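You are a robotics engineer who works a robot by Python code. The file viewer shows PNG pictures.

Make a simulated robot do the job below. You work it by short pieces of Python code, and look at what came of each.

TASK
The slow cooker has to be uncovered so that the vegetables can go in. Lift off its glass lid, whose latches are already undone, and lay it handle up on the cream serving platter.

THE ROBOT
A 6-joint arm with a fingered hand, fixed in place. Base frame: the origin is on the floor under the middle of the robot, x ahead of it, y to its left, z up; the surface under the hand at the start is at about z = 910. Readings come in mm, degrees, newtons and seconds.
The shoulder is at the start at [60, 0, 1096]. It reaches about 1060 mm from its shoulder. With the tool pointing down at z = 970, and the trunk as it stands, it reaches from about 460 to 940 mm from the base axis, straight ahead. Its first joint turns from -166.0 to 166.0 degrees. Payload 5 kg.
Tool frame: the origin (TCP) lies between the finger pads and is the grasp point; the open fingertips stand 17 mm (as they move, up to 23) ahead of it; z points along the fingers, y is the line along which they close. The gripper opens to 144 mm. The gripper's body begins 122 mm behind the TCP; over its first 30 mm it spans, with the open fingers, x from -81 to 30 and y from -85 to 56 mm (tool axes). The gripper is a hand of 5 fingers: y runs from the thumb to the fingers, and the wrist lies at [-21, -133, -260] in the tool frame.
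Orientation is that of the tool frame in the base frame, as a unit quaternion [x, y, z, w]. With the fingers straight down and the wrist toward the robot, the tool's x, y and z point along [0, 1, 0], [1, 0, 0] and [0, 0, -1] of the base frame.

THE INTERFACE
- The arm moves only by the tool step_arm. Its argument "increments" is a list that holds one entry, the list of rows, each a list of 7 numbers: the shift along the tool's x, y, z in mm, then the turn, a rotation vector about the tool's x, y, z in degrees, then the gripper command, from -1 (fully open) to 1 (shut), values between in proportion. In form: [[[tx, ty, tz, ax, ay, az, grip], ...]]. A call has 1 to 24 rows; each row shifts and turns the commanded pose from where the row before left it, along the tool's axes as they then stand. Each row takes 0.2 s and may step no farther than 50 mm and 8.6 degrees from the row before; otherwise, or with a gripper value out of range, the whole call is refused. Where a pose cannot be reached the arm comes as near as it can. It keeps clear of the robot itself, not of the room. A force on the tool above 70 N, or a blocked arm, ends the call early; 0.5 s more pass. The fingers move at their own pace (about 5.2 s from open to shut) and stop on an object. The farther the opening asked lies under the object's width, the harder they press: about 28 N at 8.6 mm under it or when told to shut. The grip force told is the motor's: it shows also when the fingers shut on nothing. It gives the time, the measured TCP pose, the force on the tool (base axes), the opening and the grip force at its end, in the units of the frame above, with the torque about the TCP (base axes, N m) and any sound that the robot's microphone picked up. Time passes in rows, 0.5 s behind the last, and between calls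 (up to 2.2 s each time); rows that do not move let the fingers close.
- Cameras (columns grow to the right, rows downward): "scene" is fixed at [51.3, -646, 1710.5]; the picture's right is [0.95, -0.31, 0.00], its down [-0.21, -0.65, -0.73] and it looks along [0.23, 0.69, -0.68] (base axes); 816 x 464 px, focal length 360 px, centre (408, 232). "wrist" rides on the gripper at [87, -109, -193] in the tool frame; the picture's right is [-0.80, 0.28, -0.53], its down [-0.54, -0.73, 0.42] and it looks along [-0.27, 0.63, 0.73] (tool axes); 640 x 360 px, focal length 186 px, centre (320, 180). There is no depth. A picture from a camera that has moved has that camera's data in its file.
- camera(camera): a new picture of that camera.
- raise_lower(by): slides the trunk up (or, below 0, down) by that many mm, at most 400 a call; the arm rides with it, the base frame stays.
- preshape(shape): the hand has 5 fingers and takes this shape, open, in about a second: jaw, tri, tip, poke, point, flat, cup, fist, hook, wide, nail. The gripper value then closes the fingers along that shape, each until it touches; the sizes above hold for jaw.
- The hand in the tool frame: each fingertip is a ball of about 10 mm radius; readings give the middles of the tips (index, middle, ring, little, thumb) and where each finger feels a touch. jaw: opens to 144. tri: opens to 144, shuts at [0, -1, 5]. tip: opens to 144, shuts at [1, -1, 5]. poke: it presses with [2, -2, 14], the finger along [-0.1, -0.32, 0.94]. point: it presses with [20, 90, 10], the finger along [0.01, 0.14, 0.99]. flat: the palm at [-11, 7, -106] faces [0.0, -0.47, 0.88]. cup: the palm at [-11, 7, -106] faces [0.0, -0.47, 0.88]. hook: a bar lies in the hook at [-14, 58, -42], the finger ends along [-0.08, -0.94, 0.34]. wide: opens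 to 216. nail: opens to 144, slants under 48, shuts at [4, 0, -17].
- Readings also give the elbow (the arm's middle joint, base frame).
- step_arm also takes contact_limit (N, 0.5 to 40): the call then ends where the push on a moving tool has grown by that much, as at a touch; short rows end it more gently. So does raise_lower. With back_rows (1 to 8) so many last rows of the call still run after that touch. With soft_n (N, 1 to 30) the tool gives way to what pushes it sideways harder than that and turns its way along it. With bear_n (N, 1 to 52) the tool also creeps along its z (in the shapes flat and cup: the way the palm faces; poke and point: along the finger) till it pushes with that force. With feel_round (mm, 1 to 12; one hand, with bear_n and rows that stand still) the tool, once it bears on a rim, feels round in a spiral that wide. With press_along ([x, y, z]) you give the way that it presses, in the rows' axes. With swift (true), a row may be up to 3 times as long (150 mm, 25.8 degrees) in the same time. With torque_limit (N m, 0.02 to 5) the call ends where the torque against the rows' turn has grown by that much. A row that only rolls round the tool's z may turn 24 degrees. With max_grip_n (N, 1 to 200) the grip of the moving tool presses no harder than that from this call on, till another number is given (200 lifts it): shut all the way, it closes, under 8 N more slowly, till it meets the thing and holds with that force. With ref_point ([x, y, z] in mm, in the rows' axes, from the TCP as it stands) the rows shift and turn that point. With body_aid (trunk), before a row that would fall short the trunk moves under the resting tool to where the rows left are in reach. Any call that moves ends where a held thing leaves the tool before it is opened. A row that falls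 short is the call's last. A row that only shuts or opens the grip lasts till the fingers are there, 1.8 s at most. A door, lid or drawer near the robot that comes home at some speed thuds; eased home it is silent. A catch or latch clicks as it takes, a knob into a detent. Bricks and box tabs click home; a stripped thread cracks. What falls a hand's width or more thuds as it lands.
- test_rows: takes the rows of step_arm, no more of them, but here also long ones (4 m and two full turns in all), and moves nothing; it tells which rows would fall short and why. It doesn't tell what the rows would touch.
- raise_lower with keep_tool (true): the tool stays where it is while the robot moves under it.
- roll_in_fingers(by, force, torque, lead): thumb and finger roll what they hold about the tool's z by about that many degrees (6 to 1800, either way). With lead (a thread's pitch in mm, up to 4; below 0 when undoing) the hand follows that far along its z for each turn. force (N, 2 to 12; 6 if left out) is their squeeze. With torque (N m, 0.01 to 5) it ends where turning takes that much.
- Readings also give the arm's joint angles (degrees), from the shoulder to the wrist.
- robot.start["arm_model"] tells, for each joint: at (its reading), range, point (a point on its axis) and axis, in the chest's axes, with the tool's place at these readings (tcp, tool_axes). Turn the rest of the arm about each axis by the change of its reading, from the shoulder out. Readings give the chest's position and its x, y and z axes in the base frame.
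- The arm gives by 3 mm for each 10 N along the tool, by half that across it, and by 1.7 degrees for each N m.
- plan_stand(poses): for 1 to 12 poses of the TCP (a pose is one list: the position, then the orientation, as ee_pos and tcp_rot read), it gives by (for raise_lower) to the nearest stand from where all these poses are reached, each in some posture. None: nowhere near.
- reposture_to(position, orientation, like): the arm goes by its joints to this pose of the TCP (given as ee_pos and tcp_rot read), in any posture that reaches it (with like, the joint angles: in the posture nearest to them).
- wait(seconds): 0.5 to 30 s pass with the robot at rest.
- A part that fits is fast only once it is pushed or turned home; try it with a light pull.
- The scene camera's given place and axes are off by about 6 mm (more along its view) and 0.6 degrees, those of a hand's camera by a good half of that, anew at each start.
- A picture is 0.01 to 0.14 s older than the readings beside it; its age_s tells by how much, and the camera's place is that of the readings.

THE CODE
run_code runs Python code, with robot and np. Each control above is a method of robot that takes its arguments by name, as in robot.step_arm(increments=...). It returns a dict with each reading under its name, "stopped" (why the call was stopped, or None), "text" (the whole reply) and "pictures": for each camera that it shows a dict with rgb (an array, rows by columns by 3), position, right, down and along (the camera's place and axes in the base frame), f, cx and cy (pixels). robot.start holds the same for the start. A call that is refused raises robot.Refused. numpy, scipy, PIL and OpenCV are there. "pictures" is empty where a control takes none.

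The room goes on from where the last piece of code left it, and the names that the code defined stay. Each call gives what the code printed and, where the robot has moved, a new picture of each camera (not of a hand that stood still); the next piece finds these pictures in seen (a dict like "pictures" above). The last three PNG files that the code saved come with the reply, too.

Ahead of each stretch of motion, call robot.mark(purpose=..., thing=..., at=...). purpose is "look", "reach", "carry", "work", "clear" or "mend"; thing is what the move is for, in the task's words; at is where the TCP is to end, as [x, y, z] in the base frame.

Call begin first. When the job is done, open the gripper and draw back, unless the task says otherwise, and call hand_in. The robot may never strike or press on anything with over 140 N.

Request:
begin()

```text
The code runs in /workdir/runs/start0.
time_s: 0.0
ee_pos: [557.3, 51.1, 1261.6]
tcp_rot: [0.707, 0.707, 0.001, 0.0]
ft_force: [0.6, -0.2, -0.5]
moment: [0.02, 0.0, 0.0]
grip_width: 143.8
gripper_force: 0.1
shape: jaw
fingertips: [[10.0, 80.9, 4.6], [-16.1, 81.6, 5.5], [-39.0, 82.3, -0.2], [-60.6, 79.7, -26.0], [-0.1, -83.0, 1.6]]
joint angles: [-4.7, -12.9, 0.0, 98.1, -22.0, 68.0, -13.1]
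elbow: [16.1, -5.2, 1449.4]
trunk travel left (down, up): [-505.0, 85.0]
chest position: [0.3, -0.7, 1094.9]
chest axes: [[1.0, -0.0002, -0.0005], [0.0002, 1.0, -0.0005], [0.0005, 0.0005, 1.0]]
at 0 s; pictures: scene, wrist
```

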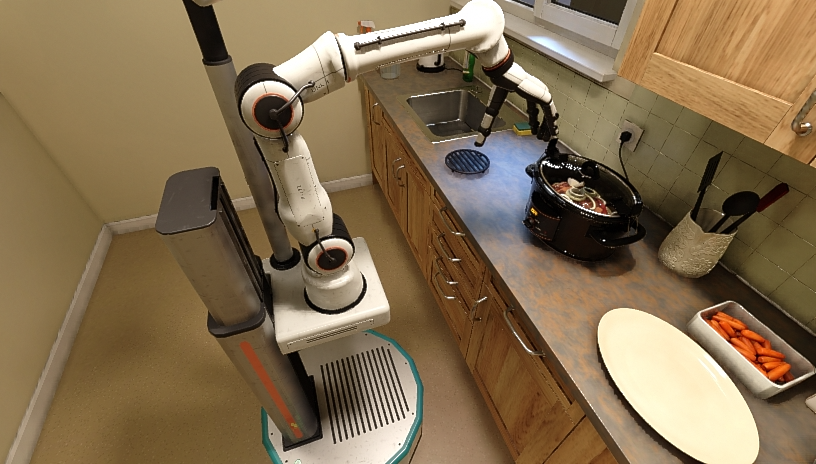

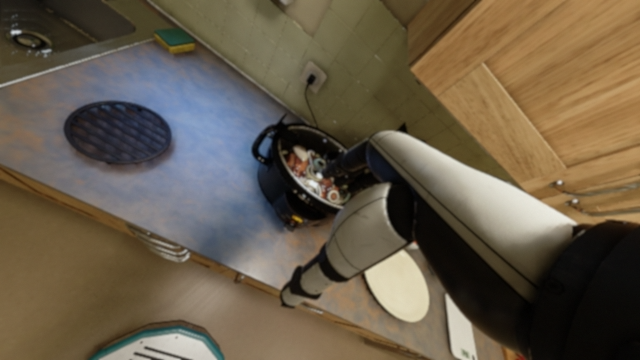

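```python
from PIL import Image
import json
S=robot.start
print(S.keys())
for k,v in S.items():
    if k not in('pictures','text'): print(k,v)
P=S['pictures']
for n,p in P.items():
    print(n,{k:v for k,v in p.items() if k!='rgb'})
def crop(p,box,s,name):
    im=Image.fromarray(np.asarray(p['rgb']).astype(np.uint8)).crop(box)
    im=im.resize((im.width*s,im.height*s),Image.LANCZOS); im.save(name)
crop(P['scene'],(510,130,670,280),7,'a.png')
crop(P['wrist'],(230,100,390,250),7,'b.png')
crop(P['scene'],(560,270,816,464),4,'c.png')
```

```text
dict_keys(['stopped', 'text', 'time_s', 'ee_pos', 'tcp_rot', 'ft_force', 'moment', 'grip_width', 'gripper_force', 'shape', 'fingertips', 'joint angles', 'elbow', 'trunk travel left (down, up)', 'chest position', 'chest axes', 'pictures', 'arm_model'])
stopped None
time_s 0.0
ee_pos [557.3, 51.1, 1261.6]
tcp_rot [0.707, 0.707, 0.001, 0.0]
ft_force [0.6, -0.2, -0.5]
moment [0.02, 0.0, 0.0]
grip_width 143.8
gripper_force 0.1
shape jaw
fingertips [[10.0, 80.9, 4.6], [-16.1, 81.6, 5.5], [-39.0, 82.3, -0.2], [-60.6, 79.7, -26.0], [-0.1, -83.0, 1.6]]
joint angles [-4.7, -12.9, 0.0, 98.1, -22.0, 68.0, -13.1]
elbow [16.1, -5.2, 1449.4]
trunk travel left (down, up) [-505.0, 85.0]
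chest position [0.3, -0.7, 1094.9]
chest axes [[1.0, -0.0002, -0.0005], [0.0002, 1.0, -0.0005], [0.0005, 0.0005, 1.0]]
arm_model {'at': [-4.69, -12.93, 0.0, 98.11, -21.99, 68.03, -13.13], 'range': [[-164.0, 164.0], [-84.0, 118.0], [0.0, 0.0], [2.0, 147.0], [-164.0, 164.0], [-164.0, 164.0], [-172.0, 172.0]], 'point': [[59.6, -0.4, -171.4], [59.5, -0.5, 0.3], [35.8, -2.5, 103.7], [18.4, -4.0, 353.8], [145.5, 6.4, 403.9], [422.6, 29.1, 427.4], [464.7, 29.1, 371.5]], 'axis': [[0.0005, 0.0005, -1.0], [-0.0818, 0.9967, 0.0004], [0.0, 0.0, 0.0], [-0.0818, 0.9967, 0.0004], [0.9931, 0.0814, 0.0845], [0.4583, 0.8434, -0.2805], [0.6022, 0.0003, -0.7983]], 'slides': [False, False, False, False, False, False, False], 'tcp': [556.0, 50.5, 167.3], 'tool_axes': [[0.0001, 1.0, 0.0004], [1.0, -0.0001, 0.0005], [0.0005, 0.0004, -1.0]]}
scene {'position': array([  51.3, -646. , 1710.5]), 'right': array([ 0.9507, -0.31  ,  0.    ]), 'down': array([-0.2121, -0.6505, -0.7292]), 'along': array([ 0.2261,  0.6933, -0.6843]), 'f': 359.6, 'cx': 408.0, 'cy': 232.0, 'age_s': 0.049}
wrist {'position': array([ 448. ,  139. , 1453.7]), 'right': array([ 0.2845, -0.7966,  0.5334]), 'down': array([-0.7261, -0.5423, -0.4227]), 'along': array([ 0.626 , -0.267 , -0.7327]), 'f': 186.5, 'cx': 320.0, 'cy': 180.0, 'age_s': 0.043}
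at 0 s; pictures: a.png, b.png, c.png
```

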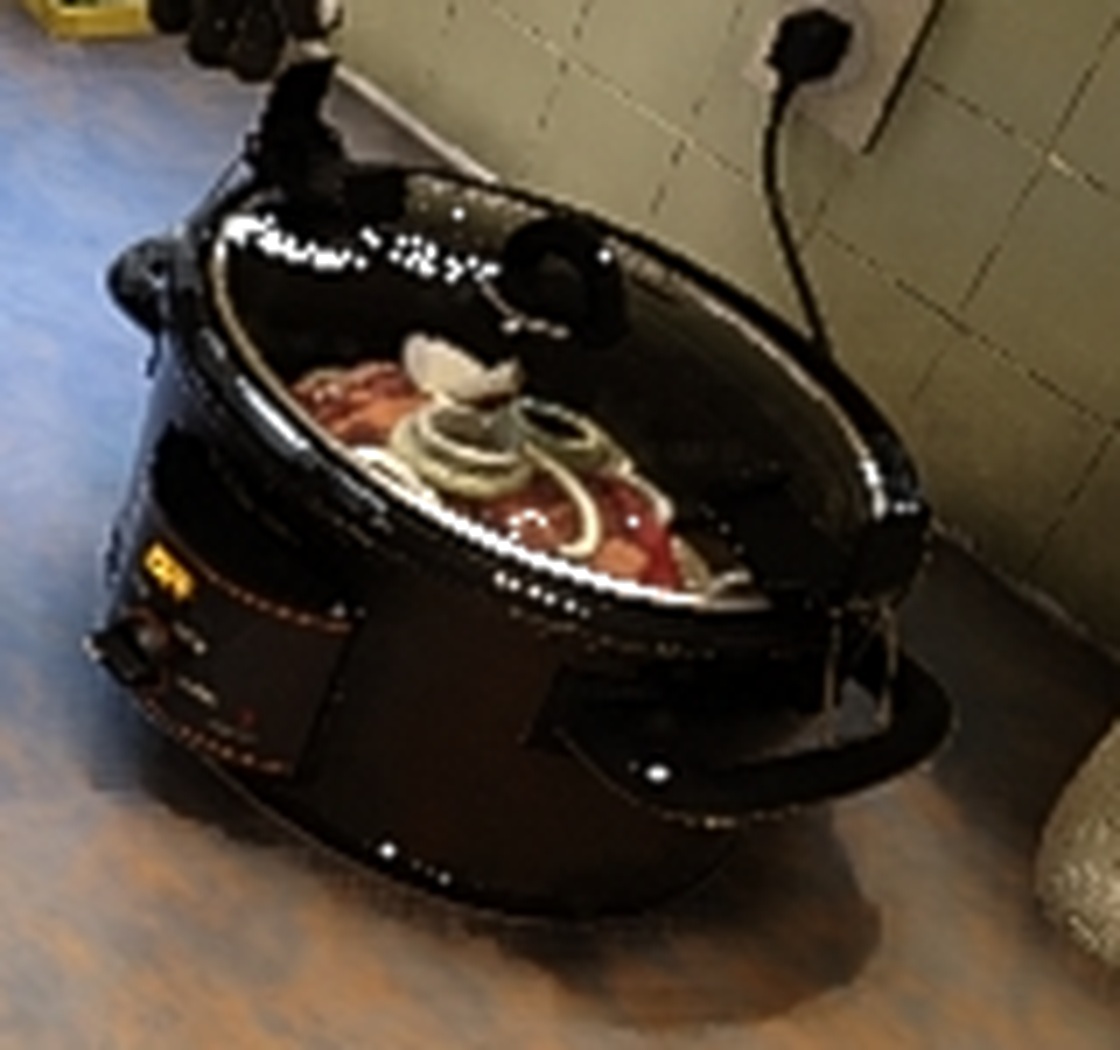

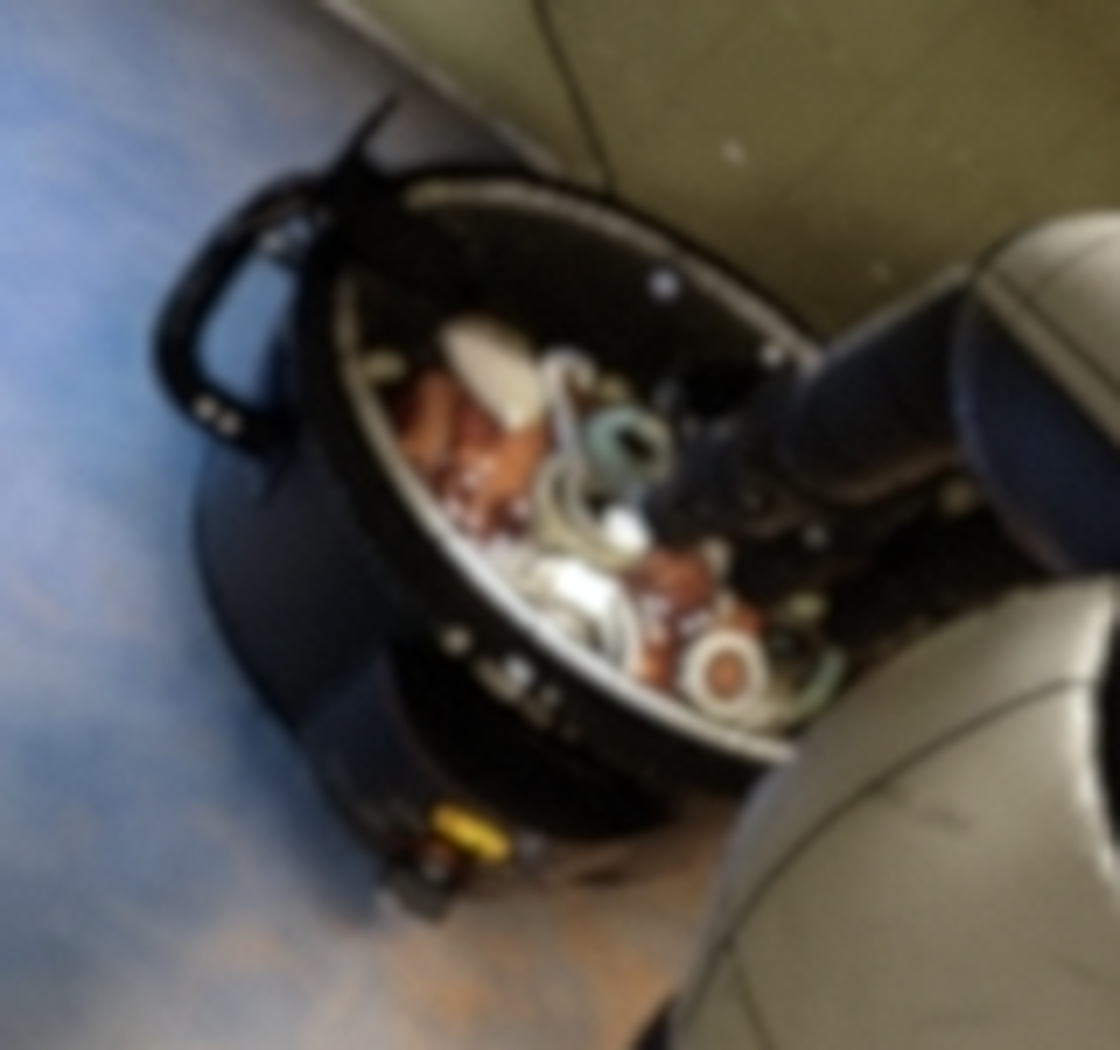

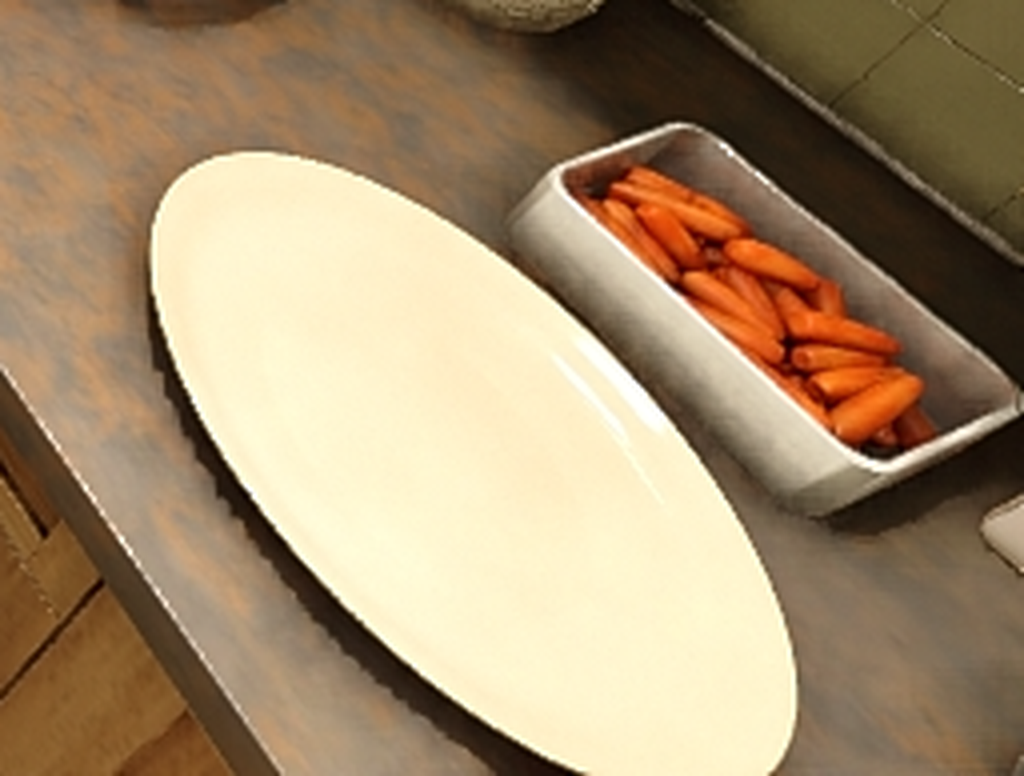

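```python
def avg(cam,n=6):
    ps=[robot.camera(camera=cam)['pictures'][cam] for i in range(n)]
    p=dict(ps[-1]); p['rgb']=np.mean([np.asarray(q['rgb']).astype(float) for q in ps],0); return p
def cropg(p,box,s,name,g=0.5,res=Image.BICUBIC):
    a=(np.clip(np.asarray(p['rgb'])/255.,0,1)**g*255).astype(np.uint8)
    im=Image.fromarray(a).crop(box)
    im=im.resize((im.width*s,im.height*s),res); im.save(name); return im
sc0=avg('scene',8); wr0=avg('wrist',8)
cropg(sc0,(520,130,660,260),8,'a.png',0.45)
cropg(sc0,(565,145,615,195),20,'c.png',0.4)
cropg(wr0,(240,105,370,235),8,'b.png',0.45)
```

```text
at 0 s; pictures: a.png, c.png, b.png
```

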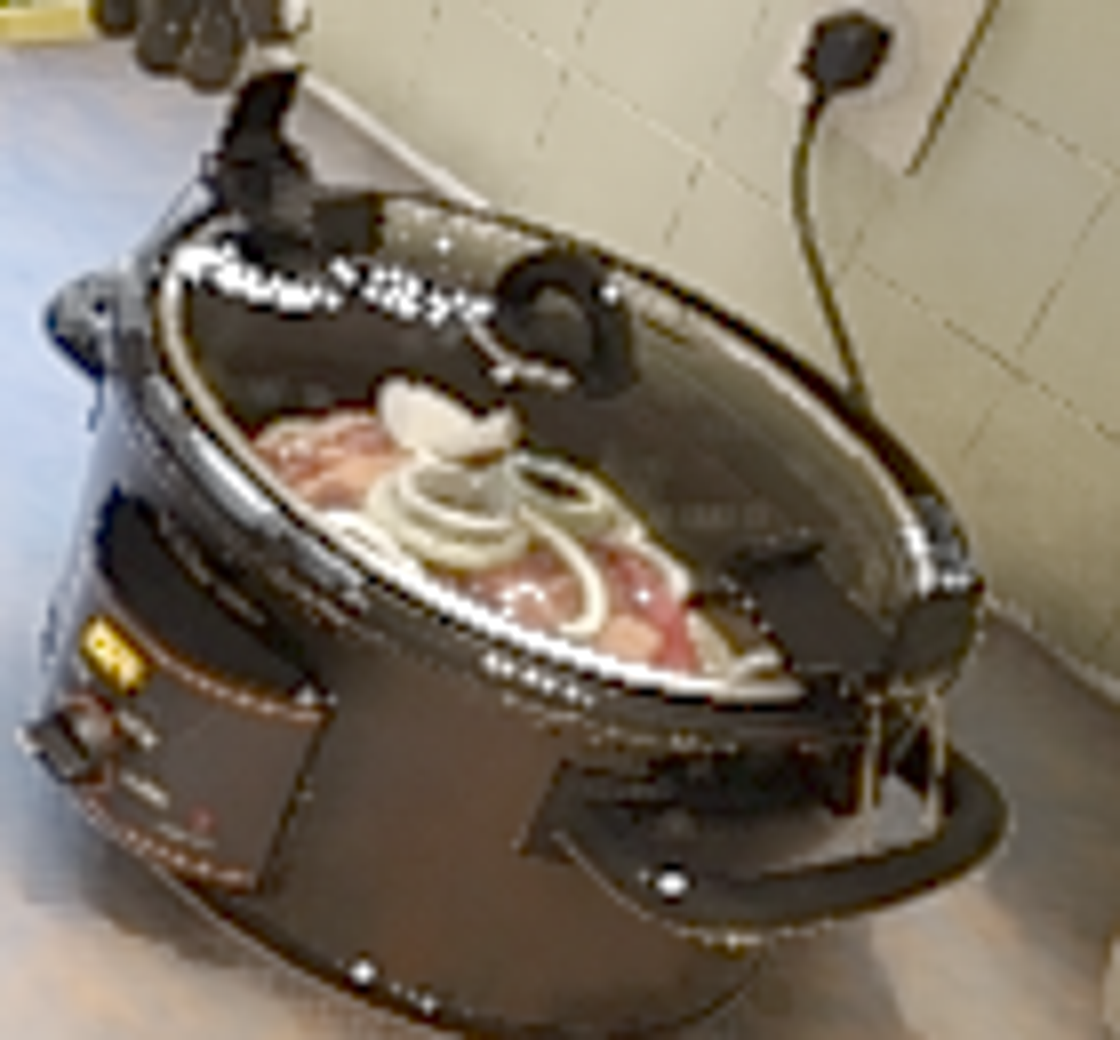

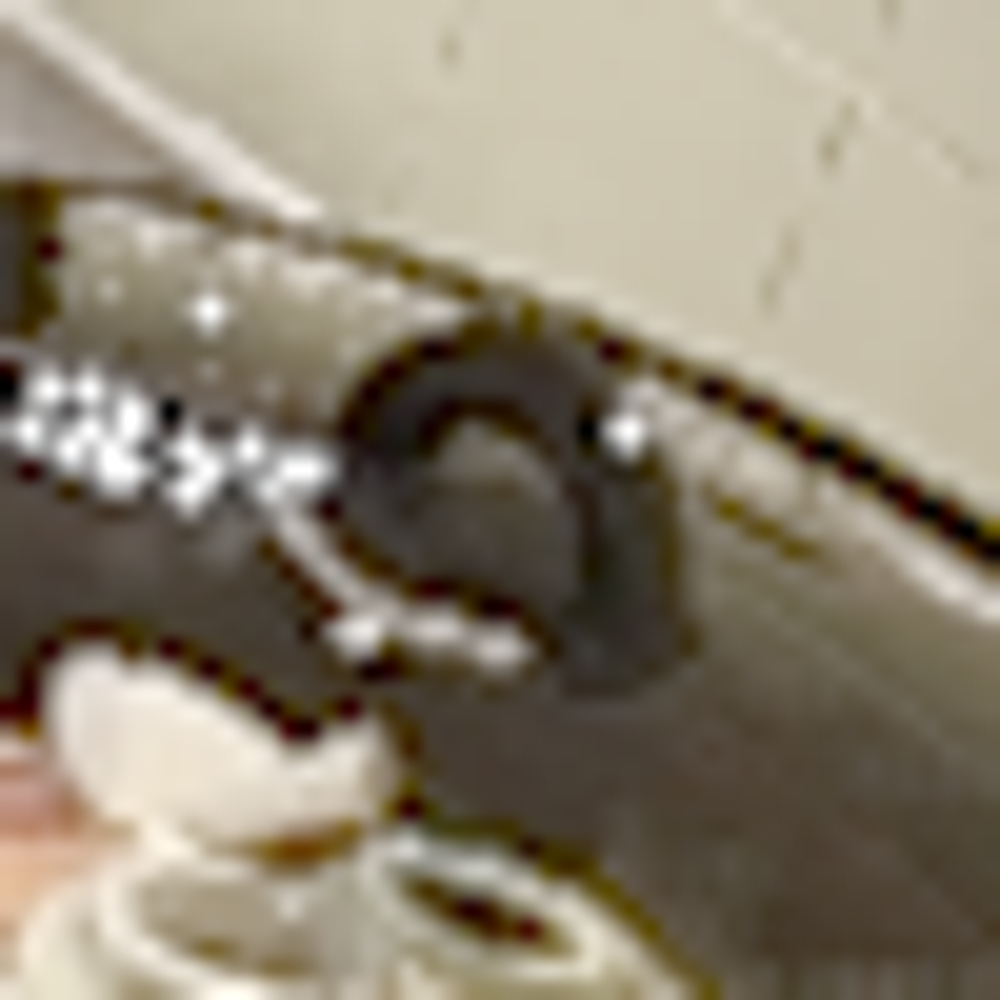

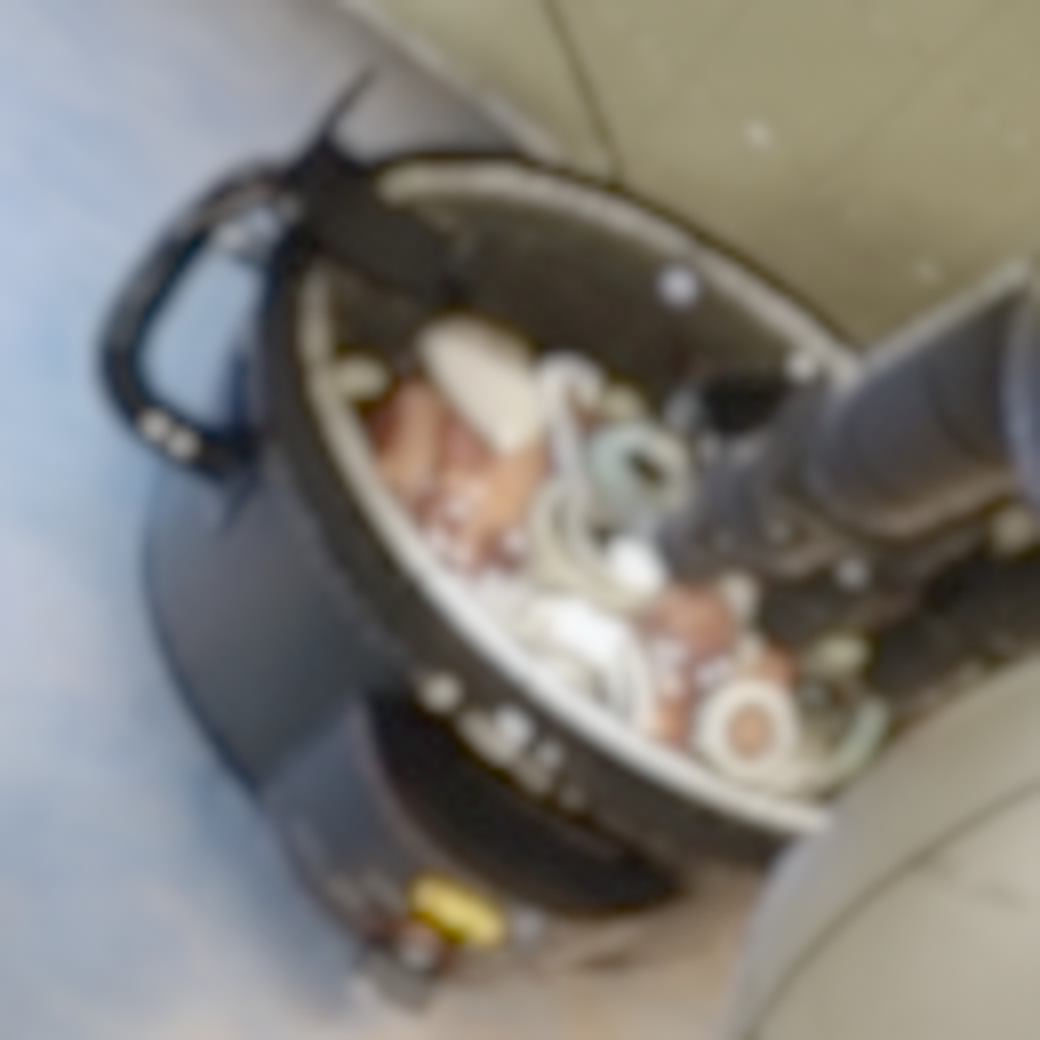

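```python
from scipy.optimize import least_squares
from scipy.spatial.transform import Rotation as R
import cv2
def ray(p,u,v):
    d=np.array(p['along'])+np.array(p['right'])*(u-p['cx'])/p['f']+np.array(p['down'])*(v-p['cy'])/p['f']
    return np.array(p['position'],float),d/np.linalg.norm(d)
def onz(p,u,v,z):
    o,d=ray(p,u,v); return o+d*(z-o[2])/d[2]
def onx(p,u,v,x):
    o,d=ray(p,u,v); return o+d*(x-o[0])/d[0]
def proj(p,X):
    X=np.atleast_2d(X)-np.array(p['position']); z=X@np.array(p['along'])
    return np.c_[p['cx']+p['f']*(X@np.array(p['right']))/z,p['cy']+p['f']*(X@np.array(p['down']))/z]
def tri(obs):
    A=np.zeros((3,3));b=np.zeros(3);L=[]
    for p,u,v in obs:
        o,d=ray(p,u,v);M=np.eye(3)-np.outer(d,d);A+=M;b+=M@o;L.append((M,o))
    X=np.linalg.solve(A,b); return X.round(1),[round(float(np.linalg.norm(M@(X-o))),1) for M,o in L]
s8=lambda x,y:(520+x/8,130+y/8)
w8=lambda x,y:(240+x/8,105+y/8)
print('display',tri([(sc0,*s8(112,655)),(wr0,*w8(457,910))]))
print('lever tip',tri([(sc0,*s8(278,72)),(wr0,*w8(372,75))]))
print('plug',tri([(sc0,*s8(843,50)),(wr0,312,79)]))
print('onion',tri([(sc0,*s8(445,420)),(wr0,*w8(485,380))]))
print('trivet',tri([(sc0,467.5,160.5),(wr0,120,131)]))
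sp=[s8(*q) for q in [(165,300),(185,380),(240,455),(330,525),(430,595),(540,645),(640,678),(740,692),(790,688),(915,560),(900,510),(850,440),(780,380),(700,330)]]
wp=[w8(*q) for q in [(315,290),(320,360),(350,440),(410,535),(480,625),(560,700),(650,760),(740,805),(810,818),(390,185),(450,175),(520,180),(600,205),(680,245),(760,300),(830,360)]]
def ellres(q,sets):
    cx,cy,z,a,b,th=q; r=[]
    for p,pts in sets:
        for u,v in pts:
            X=onz(p,u,v,z)[:2]-[cx,cy]
            l=X@[-np.sin(th),np.cos(th)]; s=X@[np.cos(th),np.sin(th)]
            r.append((np.hypot(l/a,s/b)-1)*np.sqrt(a*b))
    return np.array(r)
f=least_squares(ellres,[750,-50,1100,150,110,0],args=([(sc0,sp),(wr0,wp)],))
print(f.x.round(1),np.degrees(f.x[5]),f.fun.round(1)); lidfit=f.x
# platter
a=sc0['rgb']; m=((a[...,0]>215)&(a[...,1]>200)&(a[...,2]>150)).astype(np.uint8)
n,lab=cv2.connectedComponents(m); mm=(lab==lab[380,680]).astype(np.uint8)
c=max(cv2.findContours(mm,cv2.RETR_EXTERNAL,cv2.CHAIN_APPROX_NONE)[0],key=len)[:,0,:]+0.5
cs=[tuple(q) for q in c[::6] if q[1]<461]
cropg(wr0,(340,230,500,360),7,'b.png',1)
for z in (915,925,935):
    g=least_squares(lambda q:ellres([q[0],q[1],z,q[2],q[3],q[4]],[(sc0,cs)]),[700,-450,200,130,0]); print(z,g.x.round(1),np.degrees(g.x[4]),np.abs(g.fun).max())
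cropg(sc0,(400,0,816,300),3,'a.png',0.8)
cropg(wr0,(0,0,640,360),2,'c.png',0.7)
```

```text
display (array([ 653.7,    6.6, 1034.9]), [2.2, 2.2])
lever tip (array([ 794.3,  167.4, 1164.9]), [4.1, 4.1])
plug (array([1091.5,  177.9, 1116.5]), [0.6, 0.6])
onion (array([ 844.9,   80.1, 1045.7]), [1.0, 1.0])
trivet (array([663.4, 454. , 940.8]), [4.6, 4.6])
[ 801.3    3.9 1105.   149.9  106.3   -0. ] -0.19618983160259448 [ 5.1  4.4  3.3 -2.   0.5 -0.   1.   0.6 -0.7 -0.3  1.5  2.6  0.7 -2.7
 -1.2 -1.8 -2.8 -4.  -1.8 -0.2 -0.2  0.6 -2.4  0.7  0.6  1.5  1.2  0.3
 -1.6 -2.9]
915 [ 729.8 -476.9  184.7  128.8   -0. ] -2.758285288954649 1.7350386193234018
925 [ 721.3 -479.   182.4  127.2   -0. ] -2.7582853007535935 1.7132279462088917
935 [ 712.8 -481.1  180.1  125.6   -0. ] -2.7582852759809207 1.6914172326131065
at 0 s; pictures: b.png, a.png, c.png
```

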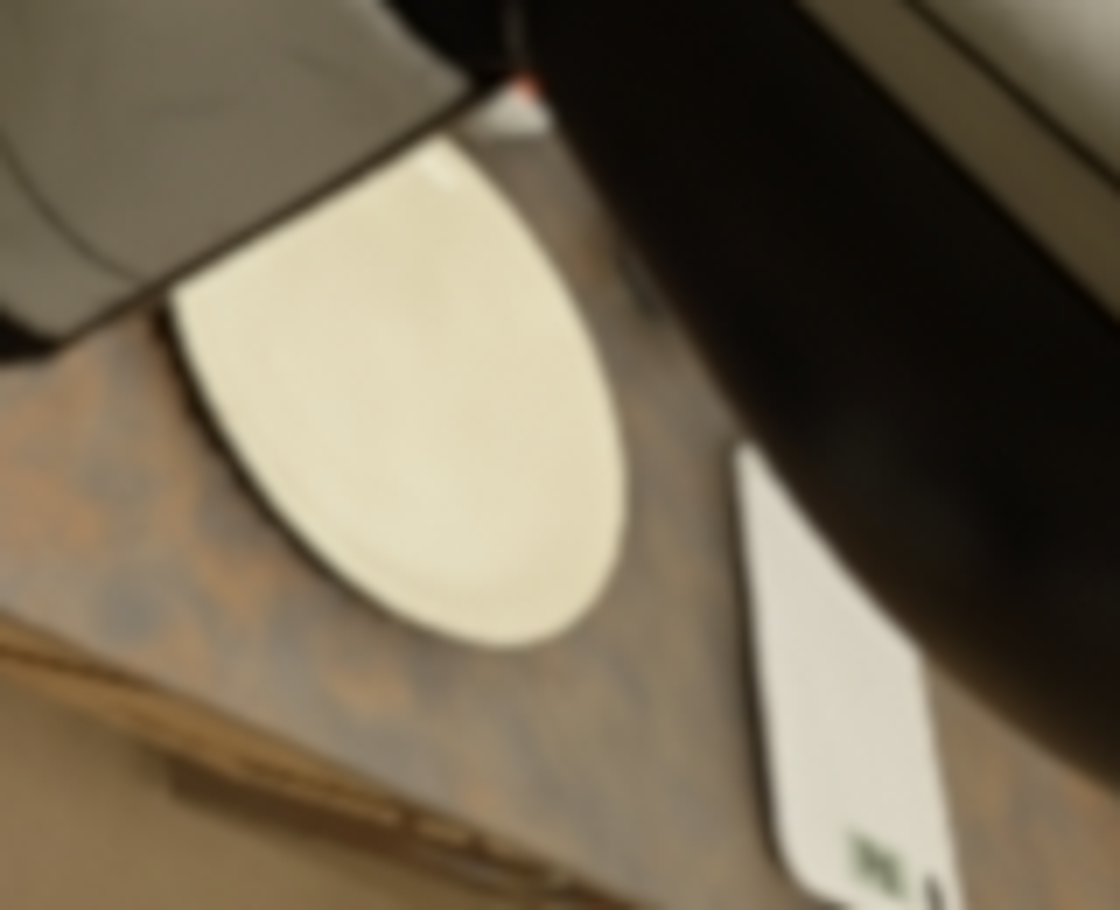

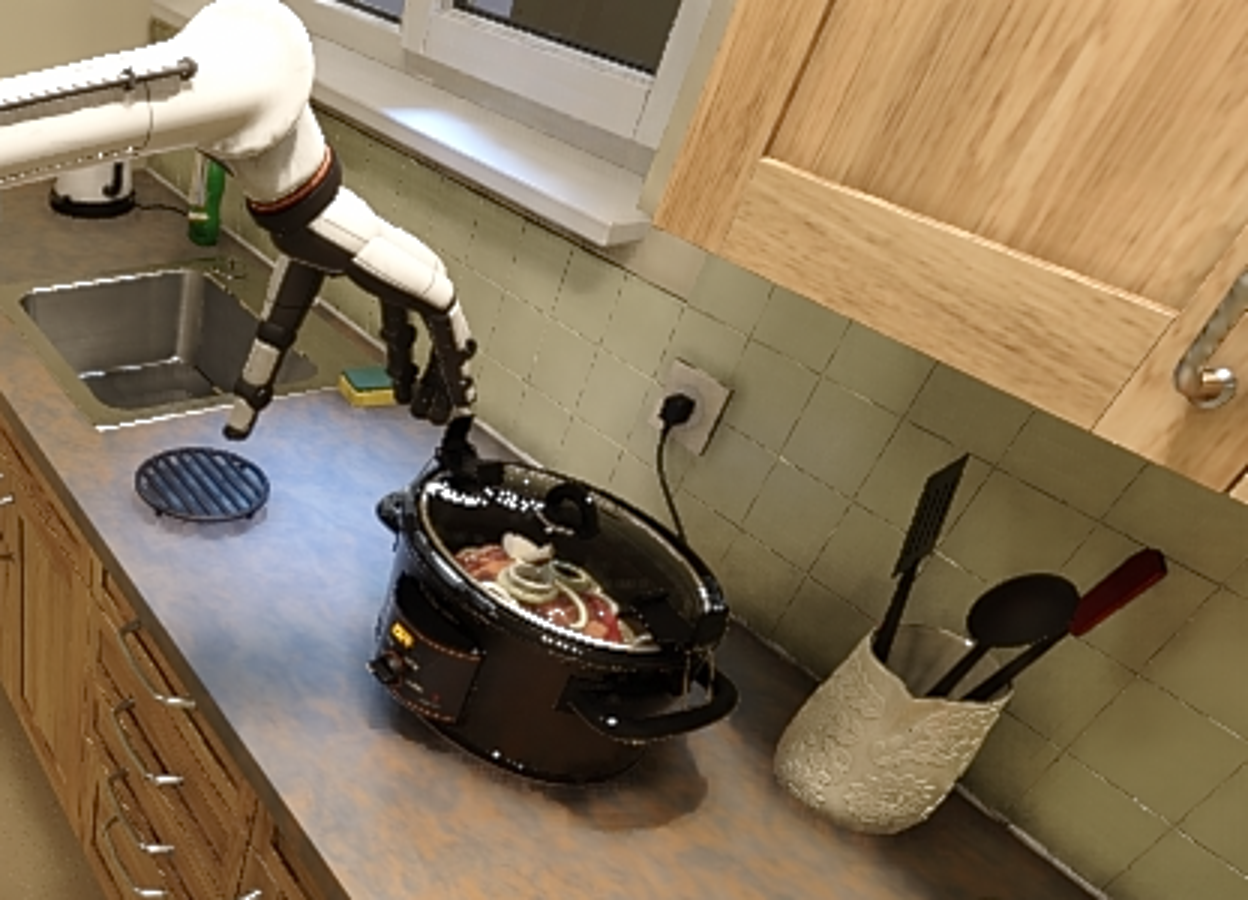

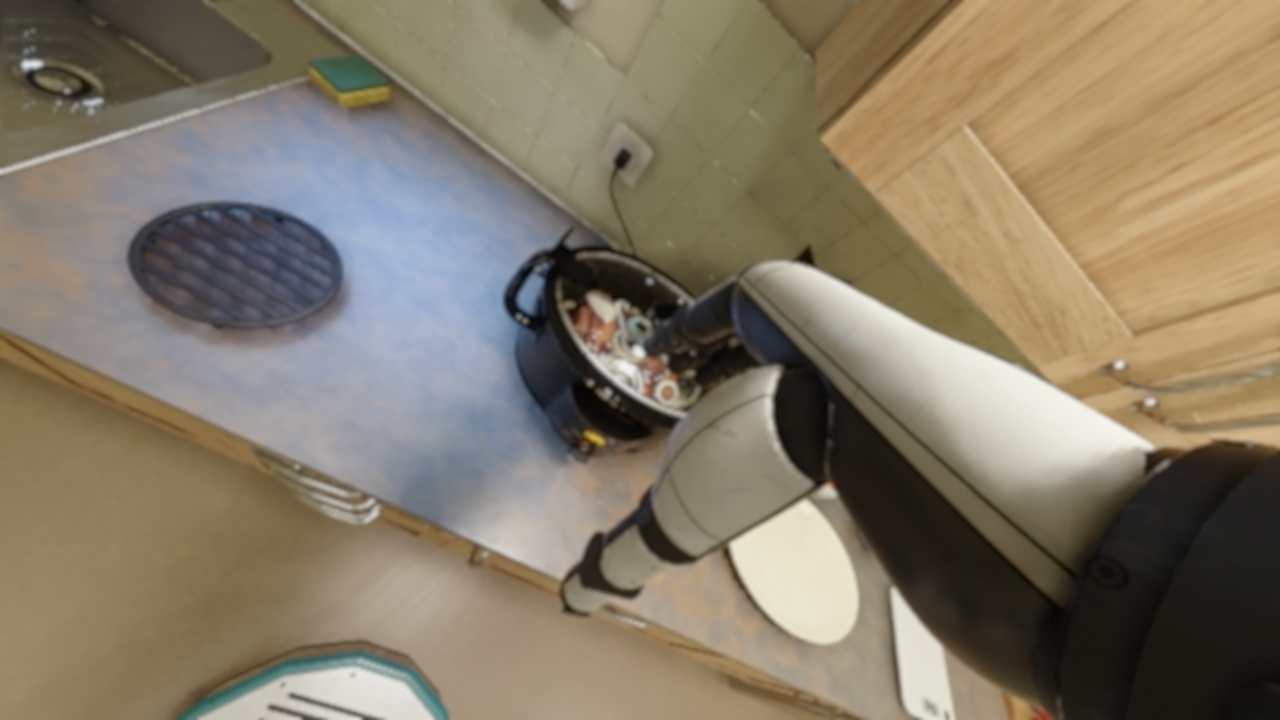

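```python
print('cab corner',tri([(sc0,400+654/3,225/3),(wr0,821/2,136/2)]))
print('cab panel corner',tri([(sc0,400+764/3,155/3),(wr0,967/2,126/2)]))
print('cab panel corner2',tri([(sc0,400+1178/3,314/3),(wr0,1133/2,336/2)]))
print('cab handle',tri([(sc0,400+1215/3,387/3),(wr0,1117/2,368/2)]))
print('spatula',tri([(sc0,400+968/3,455/3),(wr0,808/2,247/2)]))
s20=lambda x,y:(565+x/20,145+y/20)
for nm,q in dict(top=(520,370),farfoot=(385,500),nearfoot=(625,660),nearsh=(620,480),farsh=(430,385)).items():
    print(nm,[onx(sc0,*s20(*q),x).round(0) for x in (795,801,807)])
print('near lever',[onx(sc0,*s8(*q),801).round(0) for q in [(950,595),(905,690),(900,835),(775,555)]])
# platter with both cams
w7=lambda x,y:(340+x/7,230+y/7)
wpl=[w7(*q) for q in [(185,345),(230,450),(300,545),(380,608),(450,640),(510,648),(570,625),(612,565),(626,480),(610,380),(570,290),(520,215),(470,158)]]
g=least_squares(ellres,[720,-480,930,180,125,0],args=([(sc0,cs[::3]),(wr0,wpl)],));print(g.x.round(1),np.degrees(g.x[5]),g.fun.round(1))
# tip check for camera calibration
Rt=R.from_quat(S['tcp_rot']).as_matrix(); tips=np.array(S['fingertips'])@Rt.T+S['ee_pos']
print(proj(sc0,tips),proj(wr0,tips))
from PIL import ImageDraw
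def over(p,box,s,name,pts,g=0.5,rad=3):
    im=cropg(p,box,s,name,g); d=ImageDraw.Draw(im)
    for u,v in proj(p,pts):
        x=(u-box[0])*s;y=(v-box[1])*s; d.ellipse([x-rad,y-rad,x+rad,y+rad],fill=(255,0,255))
    im.save(name)
over(sc0,(465,90,575,165),10,'a.png',tips)
over(wr0,(260,130,420,320),5,'b.png',tips)
```

```text
cab corner (array([ 806.2,   41.9, 1391.1]), [3.1, 3.1])
cab panel corner (array([ 806.9,  -27.7, 1459.7]), [6.2, 6.2])
cab panel corner2 (array([ 812.2, -304.7, 1458.8]), [5.5, 5.5])
cab handle (array([ 810.3, -341.1, 1435.8]), [4.5, 4.5])
spatula (array([1038. , -139. , 1238.9]), [5.6, 5.6])
top [array([ 795.,    8., 1170.]), array([ 801.,   13., 1166.]), array([ 807.,   18., 1161.])]
farfoot [array([ 795.,   21., 1140.]), array([ 801.,   26., 1136.]), array([ 807.,   32., 1131.])]
nearfoot [array([ 795.,  -27., 1145.]), array([ 801.,  -22., 1140.]), array([ 807.,  -17., 1136.])]
nearsh [array([ 795.,  -15., 1166.]), array([ 801.,  -10., 1162.]), array([ 807.,   -5., 1157.])]
farsh [array([ 795.,   21., 1159.]), array([ 801.,   26., 1155.]), array([ 807.,   32., 1150.])]
near lever [array([ 801., -167., 1158.]), array([ 801., -170., 1122.]), array([ 801., -192., 1079.]), array([ 801., -108., 1129.])]
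[ 702.6 -481.7  945.   177.4  125.6   -0. ] -1.7708514951803835 [ 0.5 -2.9 -4.7 -6.  -3.8 -3.2 -2.4 -2.9 -0.4 -0.1  1.3  1.3  0.5 -0.8
  0.7 -0.1  0.2  1.6 -0.3  1.2 -1.2  3.3  5.8  6.5  4.2  3.   2.5  0.7
 -1.  -0.4  1.1 -0.8 -2.1 -1.2]
[[538.54449226 134.17624219]
 [544.44800415 139.20423003]
 [550.54575277 141.4359186 ]
 [557.7841999  136.21804571]
 [483.41843243 145.05023186]] [[327.43160221 171.60671982]
 [340.31343386 180.80688901]
 [353.74928009 186.83433222]
 [375.69087952 189.03340502]
 [293.55750531 293.30124598]]
at 0 s; pictures: a.png, b.png
```

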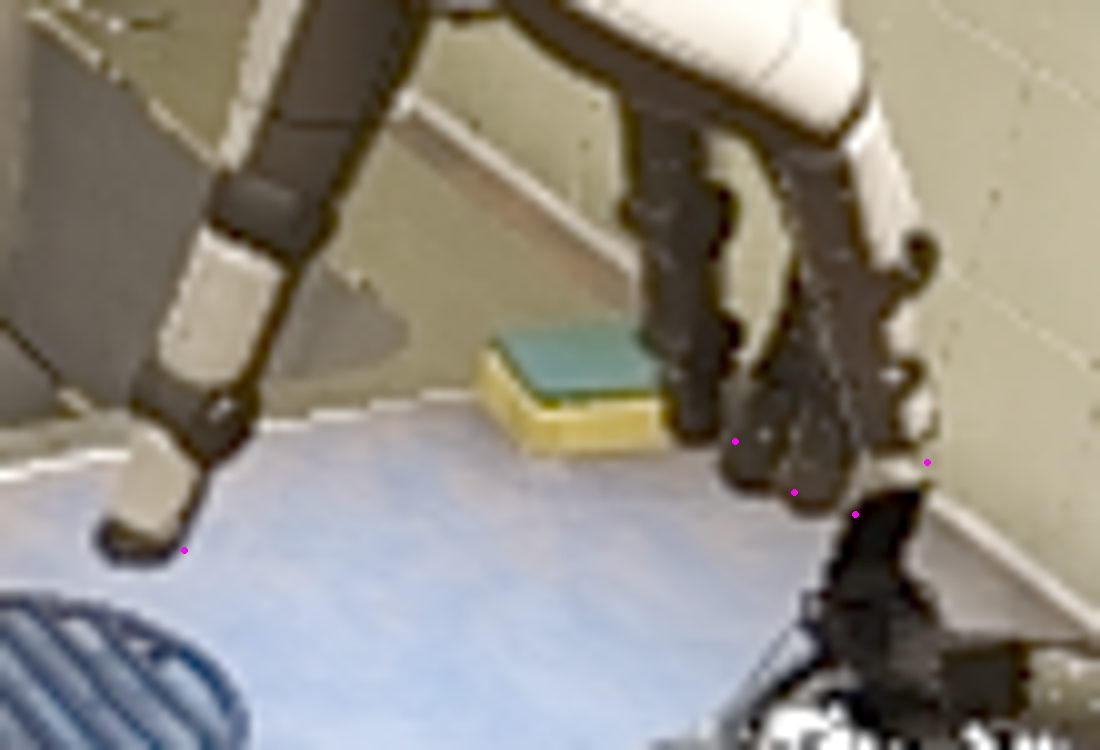

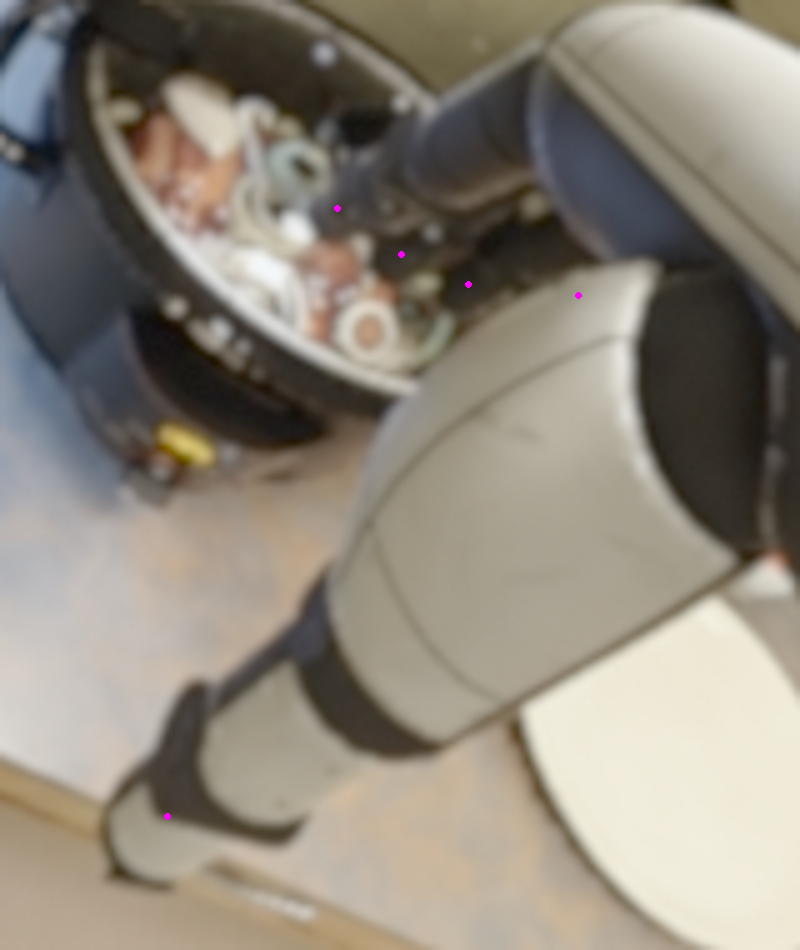

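```python
def adj(p,q):
    # q: shift (camera axes) and rotation (deg, camera axes)
    B=np.c_[p['right'],p['down'],p['along']]
    B2=B@R.from_rotvec(np.radians(q[3:6])).as_matrix()
    r=dict(p); r['position']=np.array(p['position'])+B@q[:3]; r['right'],r['down'],r['along']=B2.T; return r
pairs=[(s8(112,655),w8(457,910)),(s8(278,72),w8(372,75)),(s8(843,50),(311.5,79)),((400+654/3,225/3),(821/2,136/2)),((400+764/3,155/3),(967/2,126/2)),((400+1178/3,314/3),(1133/2,336/2)),((400+968/3,455/3),(808/2,247/2))]
tipobs={4:(465+13.5,90+53),0:(465+69.3,90+42),1:(465+75,90+46.6),2:(465+81.5,90+48.8)}
def res(q):
    s=adj(sc0,q[:6]);w=adj(wr0,q[6:12]);r=[]
    r+=list(q[:3]/[4,4,7])+list(q[3:6]/0.45)+list(q[6:9]/2.5)+list(q[9:12]/0.27)
    for a,b in pairs:
        o1,d1=ray(s,*a);o2,d2=ray(w,*b);n=np.cross(d1,d2);r.append((o1-o2)@n/np.linalg.norm(n)/2.5)
    for i,uv in tipobs.items(): r+=list((proj(s,tips[i])[0]-uv)/0.8)
    r+=list(ellres(q[12:18],[(s,sp),(w,wp)])/2.5)
    r+=list(ellres(q[18:24],[(s,cs[::3]),(w,wpl)])/2.5)
    return np.array(r)
f=least_squares(res,np.r_[np.zeros(12),lidfit,[715,-480,930,180,125,0]])
q=f.x; print(q[:12].round(2)); print(q[12:17].round(1),np.degrees(q[17])); print(q[18:23].round(1),np.degrees(q[23])); print(f.fun.round(1))
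qs,qw=q[:6],q[6:12]; sc=adj(sc0,qs); wr=adj(wr0,qw); q0=q.copy()
for a,b in pairs: print(tri([(sc,*a),(wr,*b)]))
for nm,qq in dict(top=(520,370),farfoot=(385,500),nearfoot=(625,660),nearsh=(620,480),farsh=(430,385)).items():
    print(nm,onx(sc,*s20(*qq),q[12]).round(0))
print('near lever',[onx(sc,*s8(*qq),q[12]).round(0) for qq in [(950,595),(905,690),(900,835),(775,555)]])
Q=[0.7071,0.7071,0,0]
print(robot.plan_stand(poses=[[805,0,1150]+Q,[805,0,1230]+Q,[715,-490,1220]+Q,[715,-490,970]+Q])['text'])
```

```text
[ 0.54  2.18  7.04 -0.    0.59  0.53  2.29 -1.78  0.04  0.08 -0.17 -0.24]
[ 812.7    1.2 1097.7  153.7  107.7] -0.723632318488277
[ 706.  -488.9  941.3  177.4  125.2] -1.3831238721541703
[ 0.1  0.5  1.  -0.   1.3  1.2  0.9 -0.7  0.   0.3 -0.6 -0.9 -0.1  2.5
  0.7  0.3 -1.6 -1.1 -2.2  0.8 -0.1 -0.1 -0.3  0.2  0.1 -0.2  0.1  0.1
  0.4  0.4 -1.4 -0.1 -0.2  0.3  0.2 -0.4 -0.   0.7  1.   0.1 -1.6 -0.2
 -0.2 -0.4 -0.8  0.2  0.8  0.6  0.8 -0.6  0.2  0.1  0.5  0.5  0.3 -0.4
 -0.8  0.3 -1.1 -1.7 -2.1 -1.  -0.6 -0.2 -0.3  0.6  0.6 -0.4 -0.6 -1.
 -1.5 -0.8 -0.8 -0.4  0.4 -0.2  0.6 -0.4  1.4  1.9  1.9  0.8  0.3  0.1
 -0.4 -0.7  0.1  1.3  1.1  1.1  1.8]
(array([ 663.2,    2.7, 1026.7]), [0.1, 0.1])
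(array([ 815.6,  169.9, 1151.3]), [3.1, 3.1])
(array([1127.3,  183.9, 1097.7]), [0.9, 0.9])
(array([ 821.7,   38.4, 1386.6]), [0.4, 0.4])
(array([ 819.4,  -32.5, 1457. ]), [2.0, 2.0])
(array([ 820.6, -310.8, 1456.2]), [1.3, 1.3])
(array([1056.4, -144.9, 1231.2]), [2.8, 2.8])
top [ 813.    6. 1159.]
farfoot [ 813.   20. 1129.]
nearfoot [ 813.  -28. 1133.]
nearsh [ 813.  -16. 1154.]
farsh [ 813.   20. 1148.]
near lever [array([ 813., -172., 1149.]), array([ 813., -175., 1113.]), array([ 813., -197., 1070.]), array([ 813., -113., 1121.])]
by: None
at 0 s; pictures: scene, wrist
```

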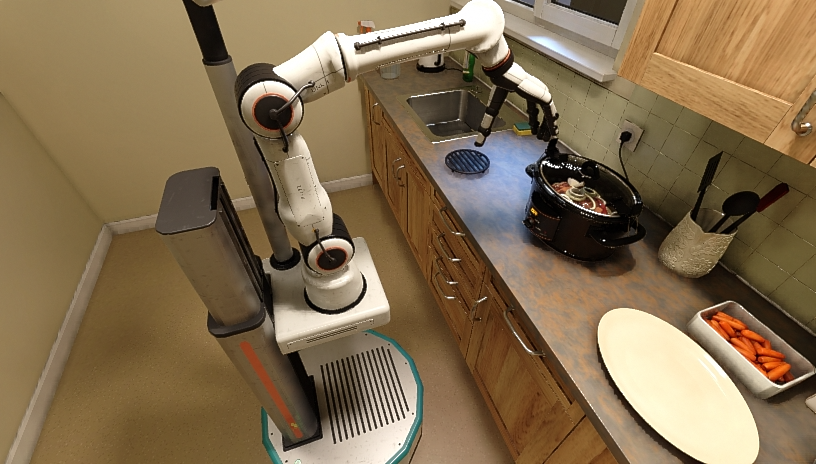

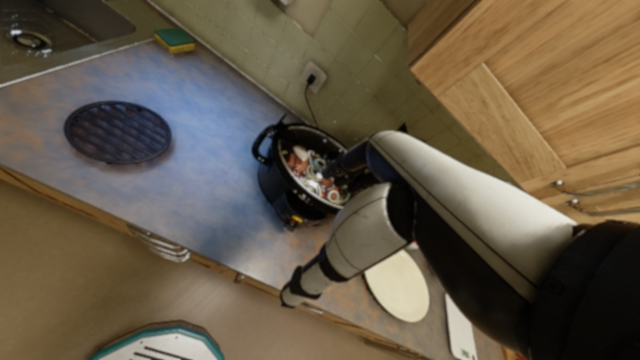

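```python
for p in ([812,0,1145],[812,0,1220],[715,-490,1220],[706,-489,1100],[706,-489,1030],[706,-489,970]):
    print(p,robot.plan_stand(poses=[p+Q])['text'])
R0=R.from_matrix(np.array([[0,1,0],[1,0,0],[0,0,-1.]]).T)
st=S
def pose(s=None):
    s=s or st; return np.array(s['ee_pos'],float),R.from_quat(s['tcp_rot'])
def rows_from(way,start=None):
    p,r=start or pose(); out=[]
    for P_,R_,g in way:
        P_=np.array(P_,float)
        out.append([*map(float,r.inv().apply(P_-p)),*map(float,np.degrees((r.inv()*R_).as_rotvec())),float(g)]); p,r=P_,R_
    return out
way=[([800,2,1215],R0,0),([812,2,1145],R0,0),([812,2,1215],R0,0),([760,-150,1215],R0,0),([720,-300,1215],R0,0),([706,-400,1190],R0,0),([706,-460,1130],R0,0),([706,-489,1050],R0,0),([706,-489,970],R0,0)]
print(robot.test_rows(increments=[rows_from(way)])['text'])
```

```text
[812, 0, 1145] by: 0.0
[812, 0, 1220] by: 0.0
[715, -490, 1220] by: None
[706, -489, 1100] by: None
[706, -489, 1030] by: None
[706, -489, 970] by: None
every row is in reach
fingertips at the last pose, as now bent (base frame): [[786.0, -481.0, 966.0], [787.0, -506.0, 965.0], [788.0, -529.0, 971.0], [785.0, -550.0, 997.0], [622.0, -489.0, 969.0]]
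at 0 s; pictures: scene, wrist
```

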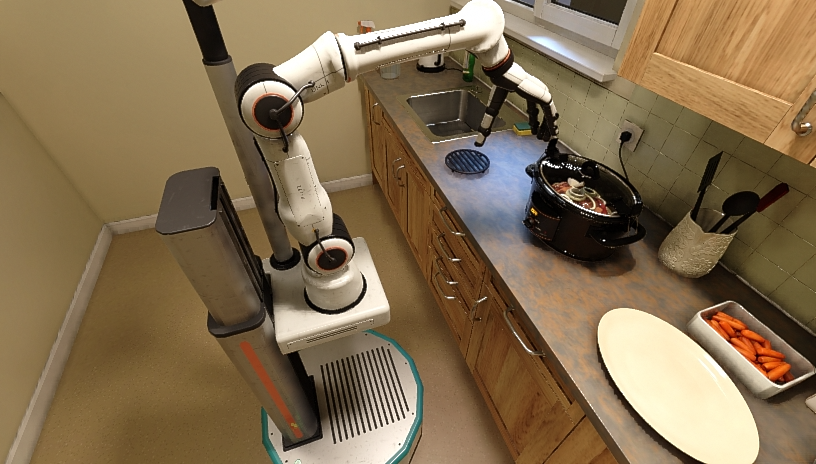

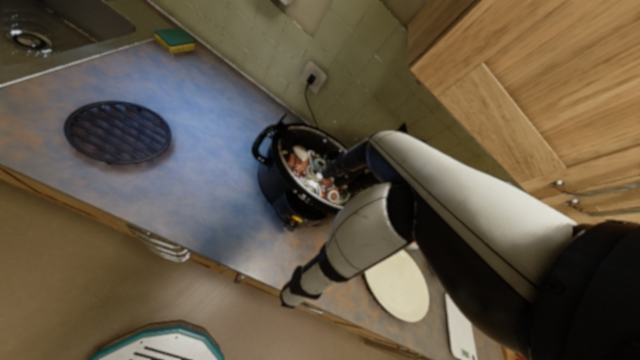

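```python
AM=S['arm_model']; chest=np.array(S['chest position'])
def fk(j,full=False):
    T=np.eye(4); pts=[]
    for i in range(7):
        ax=np.array(AM['axis'][i]); pt=np.array(AM['point'][i])
        pts.append((T@np.r_[pt,1])[:3]+chest)
        if np.linalg.norm(ax)<.5: continue
        Rm=R.from_rotvec(ax/np.linalg.norm(ax)*np.radians(j[i]-AM['at'][i])).as_matrix()
        M=np.eye(4);M[:3,:3]=Rm;M[:3,3]=pt-Rm@pt; T=T@M
    p=(T@np.r_[AM['tcp'],1])[:3]+chest; r=T[:3,:3]@np.array(AM['tool_axes']).T
    return (p,R.from_matrix(r),pts) if full else (p,R.from_matrix(r))
idx=[0,1,3,4,5,6]
def ik(p,r,j0):
    def e(x):
        j=np.zeros(7);j[idx]=x;a,b=fk(j);return np.r_[a-p,300*(b*r.inv()).as_rotvec()]
    f=least_squares(e,np.array(j0)[idx]);j=np.zeros(7);j[idx]=f.x
    return j,np.linalg.norm(f.fun),np.linalg.svd(f.jac)[1][-1]
j=AM['at']
for p,r,g in way:
    j,e,sv=ik(np.array(p,float),r,j);print(p,j.round(0),round(e,1),round(sv,2))
for yaw in (-10,-20,-30):
    r=R.from_euler('z',yaw,degrees=True)*R0
    print(yaw,robot.plan_stand(poses=[[706,-489,970]+list(map(float,r.as_quat()))])['text'], ik(np.array([706,-489,970.]),r,j))
```

```text
[800, 2, 1215] [  2.  29.   0.  54. -18.  71. -21.] 0.0 1.16
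[812, 2, 1145] [  2.  29.   0.  63. -15.  59. -18.] 0.0 1.37
[812, 2, 1215] [  2.  32.   0.  50. -19.  72. -22.] 0.0 1.06
[760, -150, 1215] [ 17.  25.   0.  59.  -8.  71. -39.] 0.0 1.29
[720, -300, 1215] [ 31.  31.   0.  51.  -3.  79. -56.] 0.0 1.1
[706, -400, 1190] [ 39.  43.   0.  35.  -2.  87. -66.] 0.0 0.7
[706, -460, 1130] [ 43.  53.   0.  26.  -0.  87. -70.] 0.0 0.45
[706, -489, 1050] [ 45.  55.   0.  34.   6.  77. -73.] 0.0 0.67
[706, -489, 970] [ 45.  55.   0.  45.  13.  65. -75.] 0.0 0.98
-10 by: 0.0 (array([ 43.52823699,  50.3955199 ,   0.        ,  53.47131138,
        12.21637413,  55.15683648, -61.51354082]), np.float64(1.9559979775368823e-11), np.float64(1.1543674170486466))
-20 by: 0.0 (array([ 41.98149411,  47.1974596 ,   0.        ,  58.96712273,
         7.80432138,  47.32582593, -45.81830963]), np.float64(2.888536847168051e-13), np.float64(1.2652838269858717))
-30 by: 0.0 (array([ 40.20102597,  45.10412844,   0.        ,  62.5242783 ,
        -0.57203757,  42.11357157, -27.4620931 ]), np.float64(2.9729686699560734e-13), np.float64(1.3595469869918775))
at 0 s; pictures: scene, wrist
```

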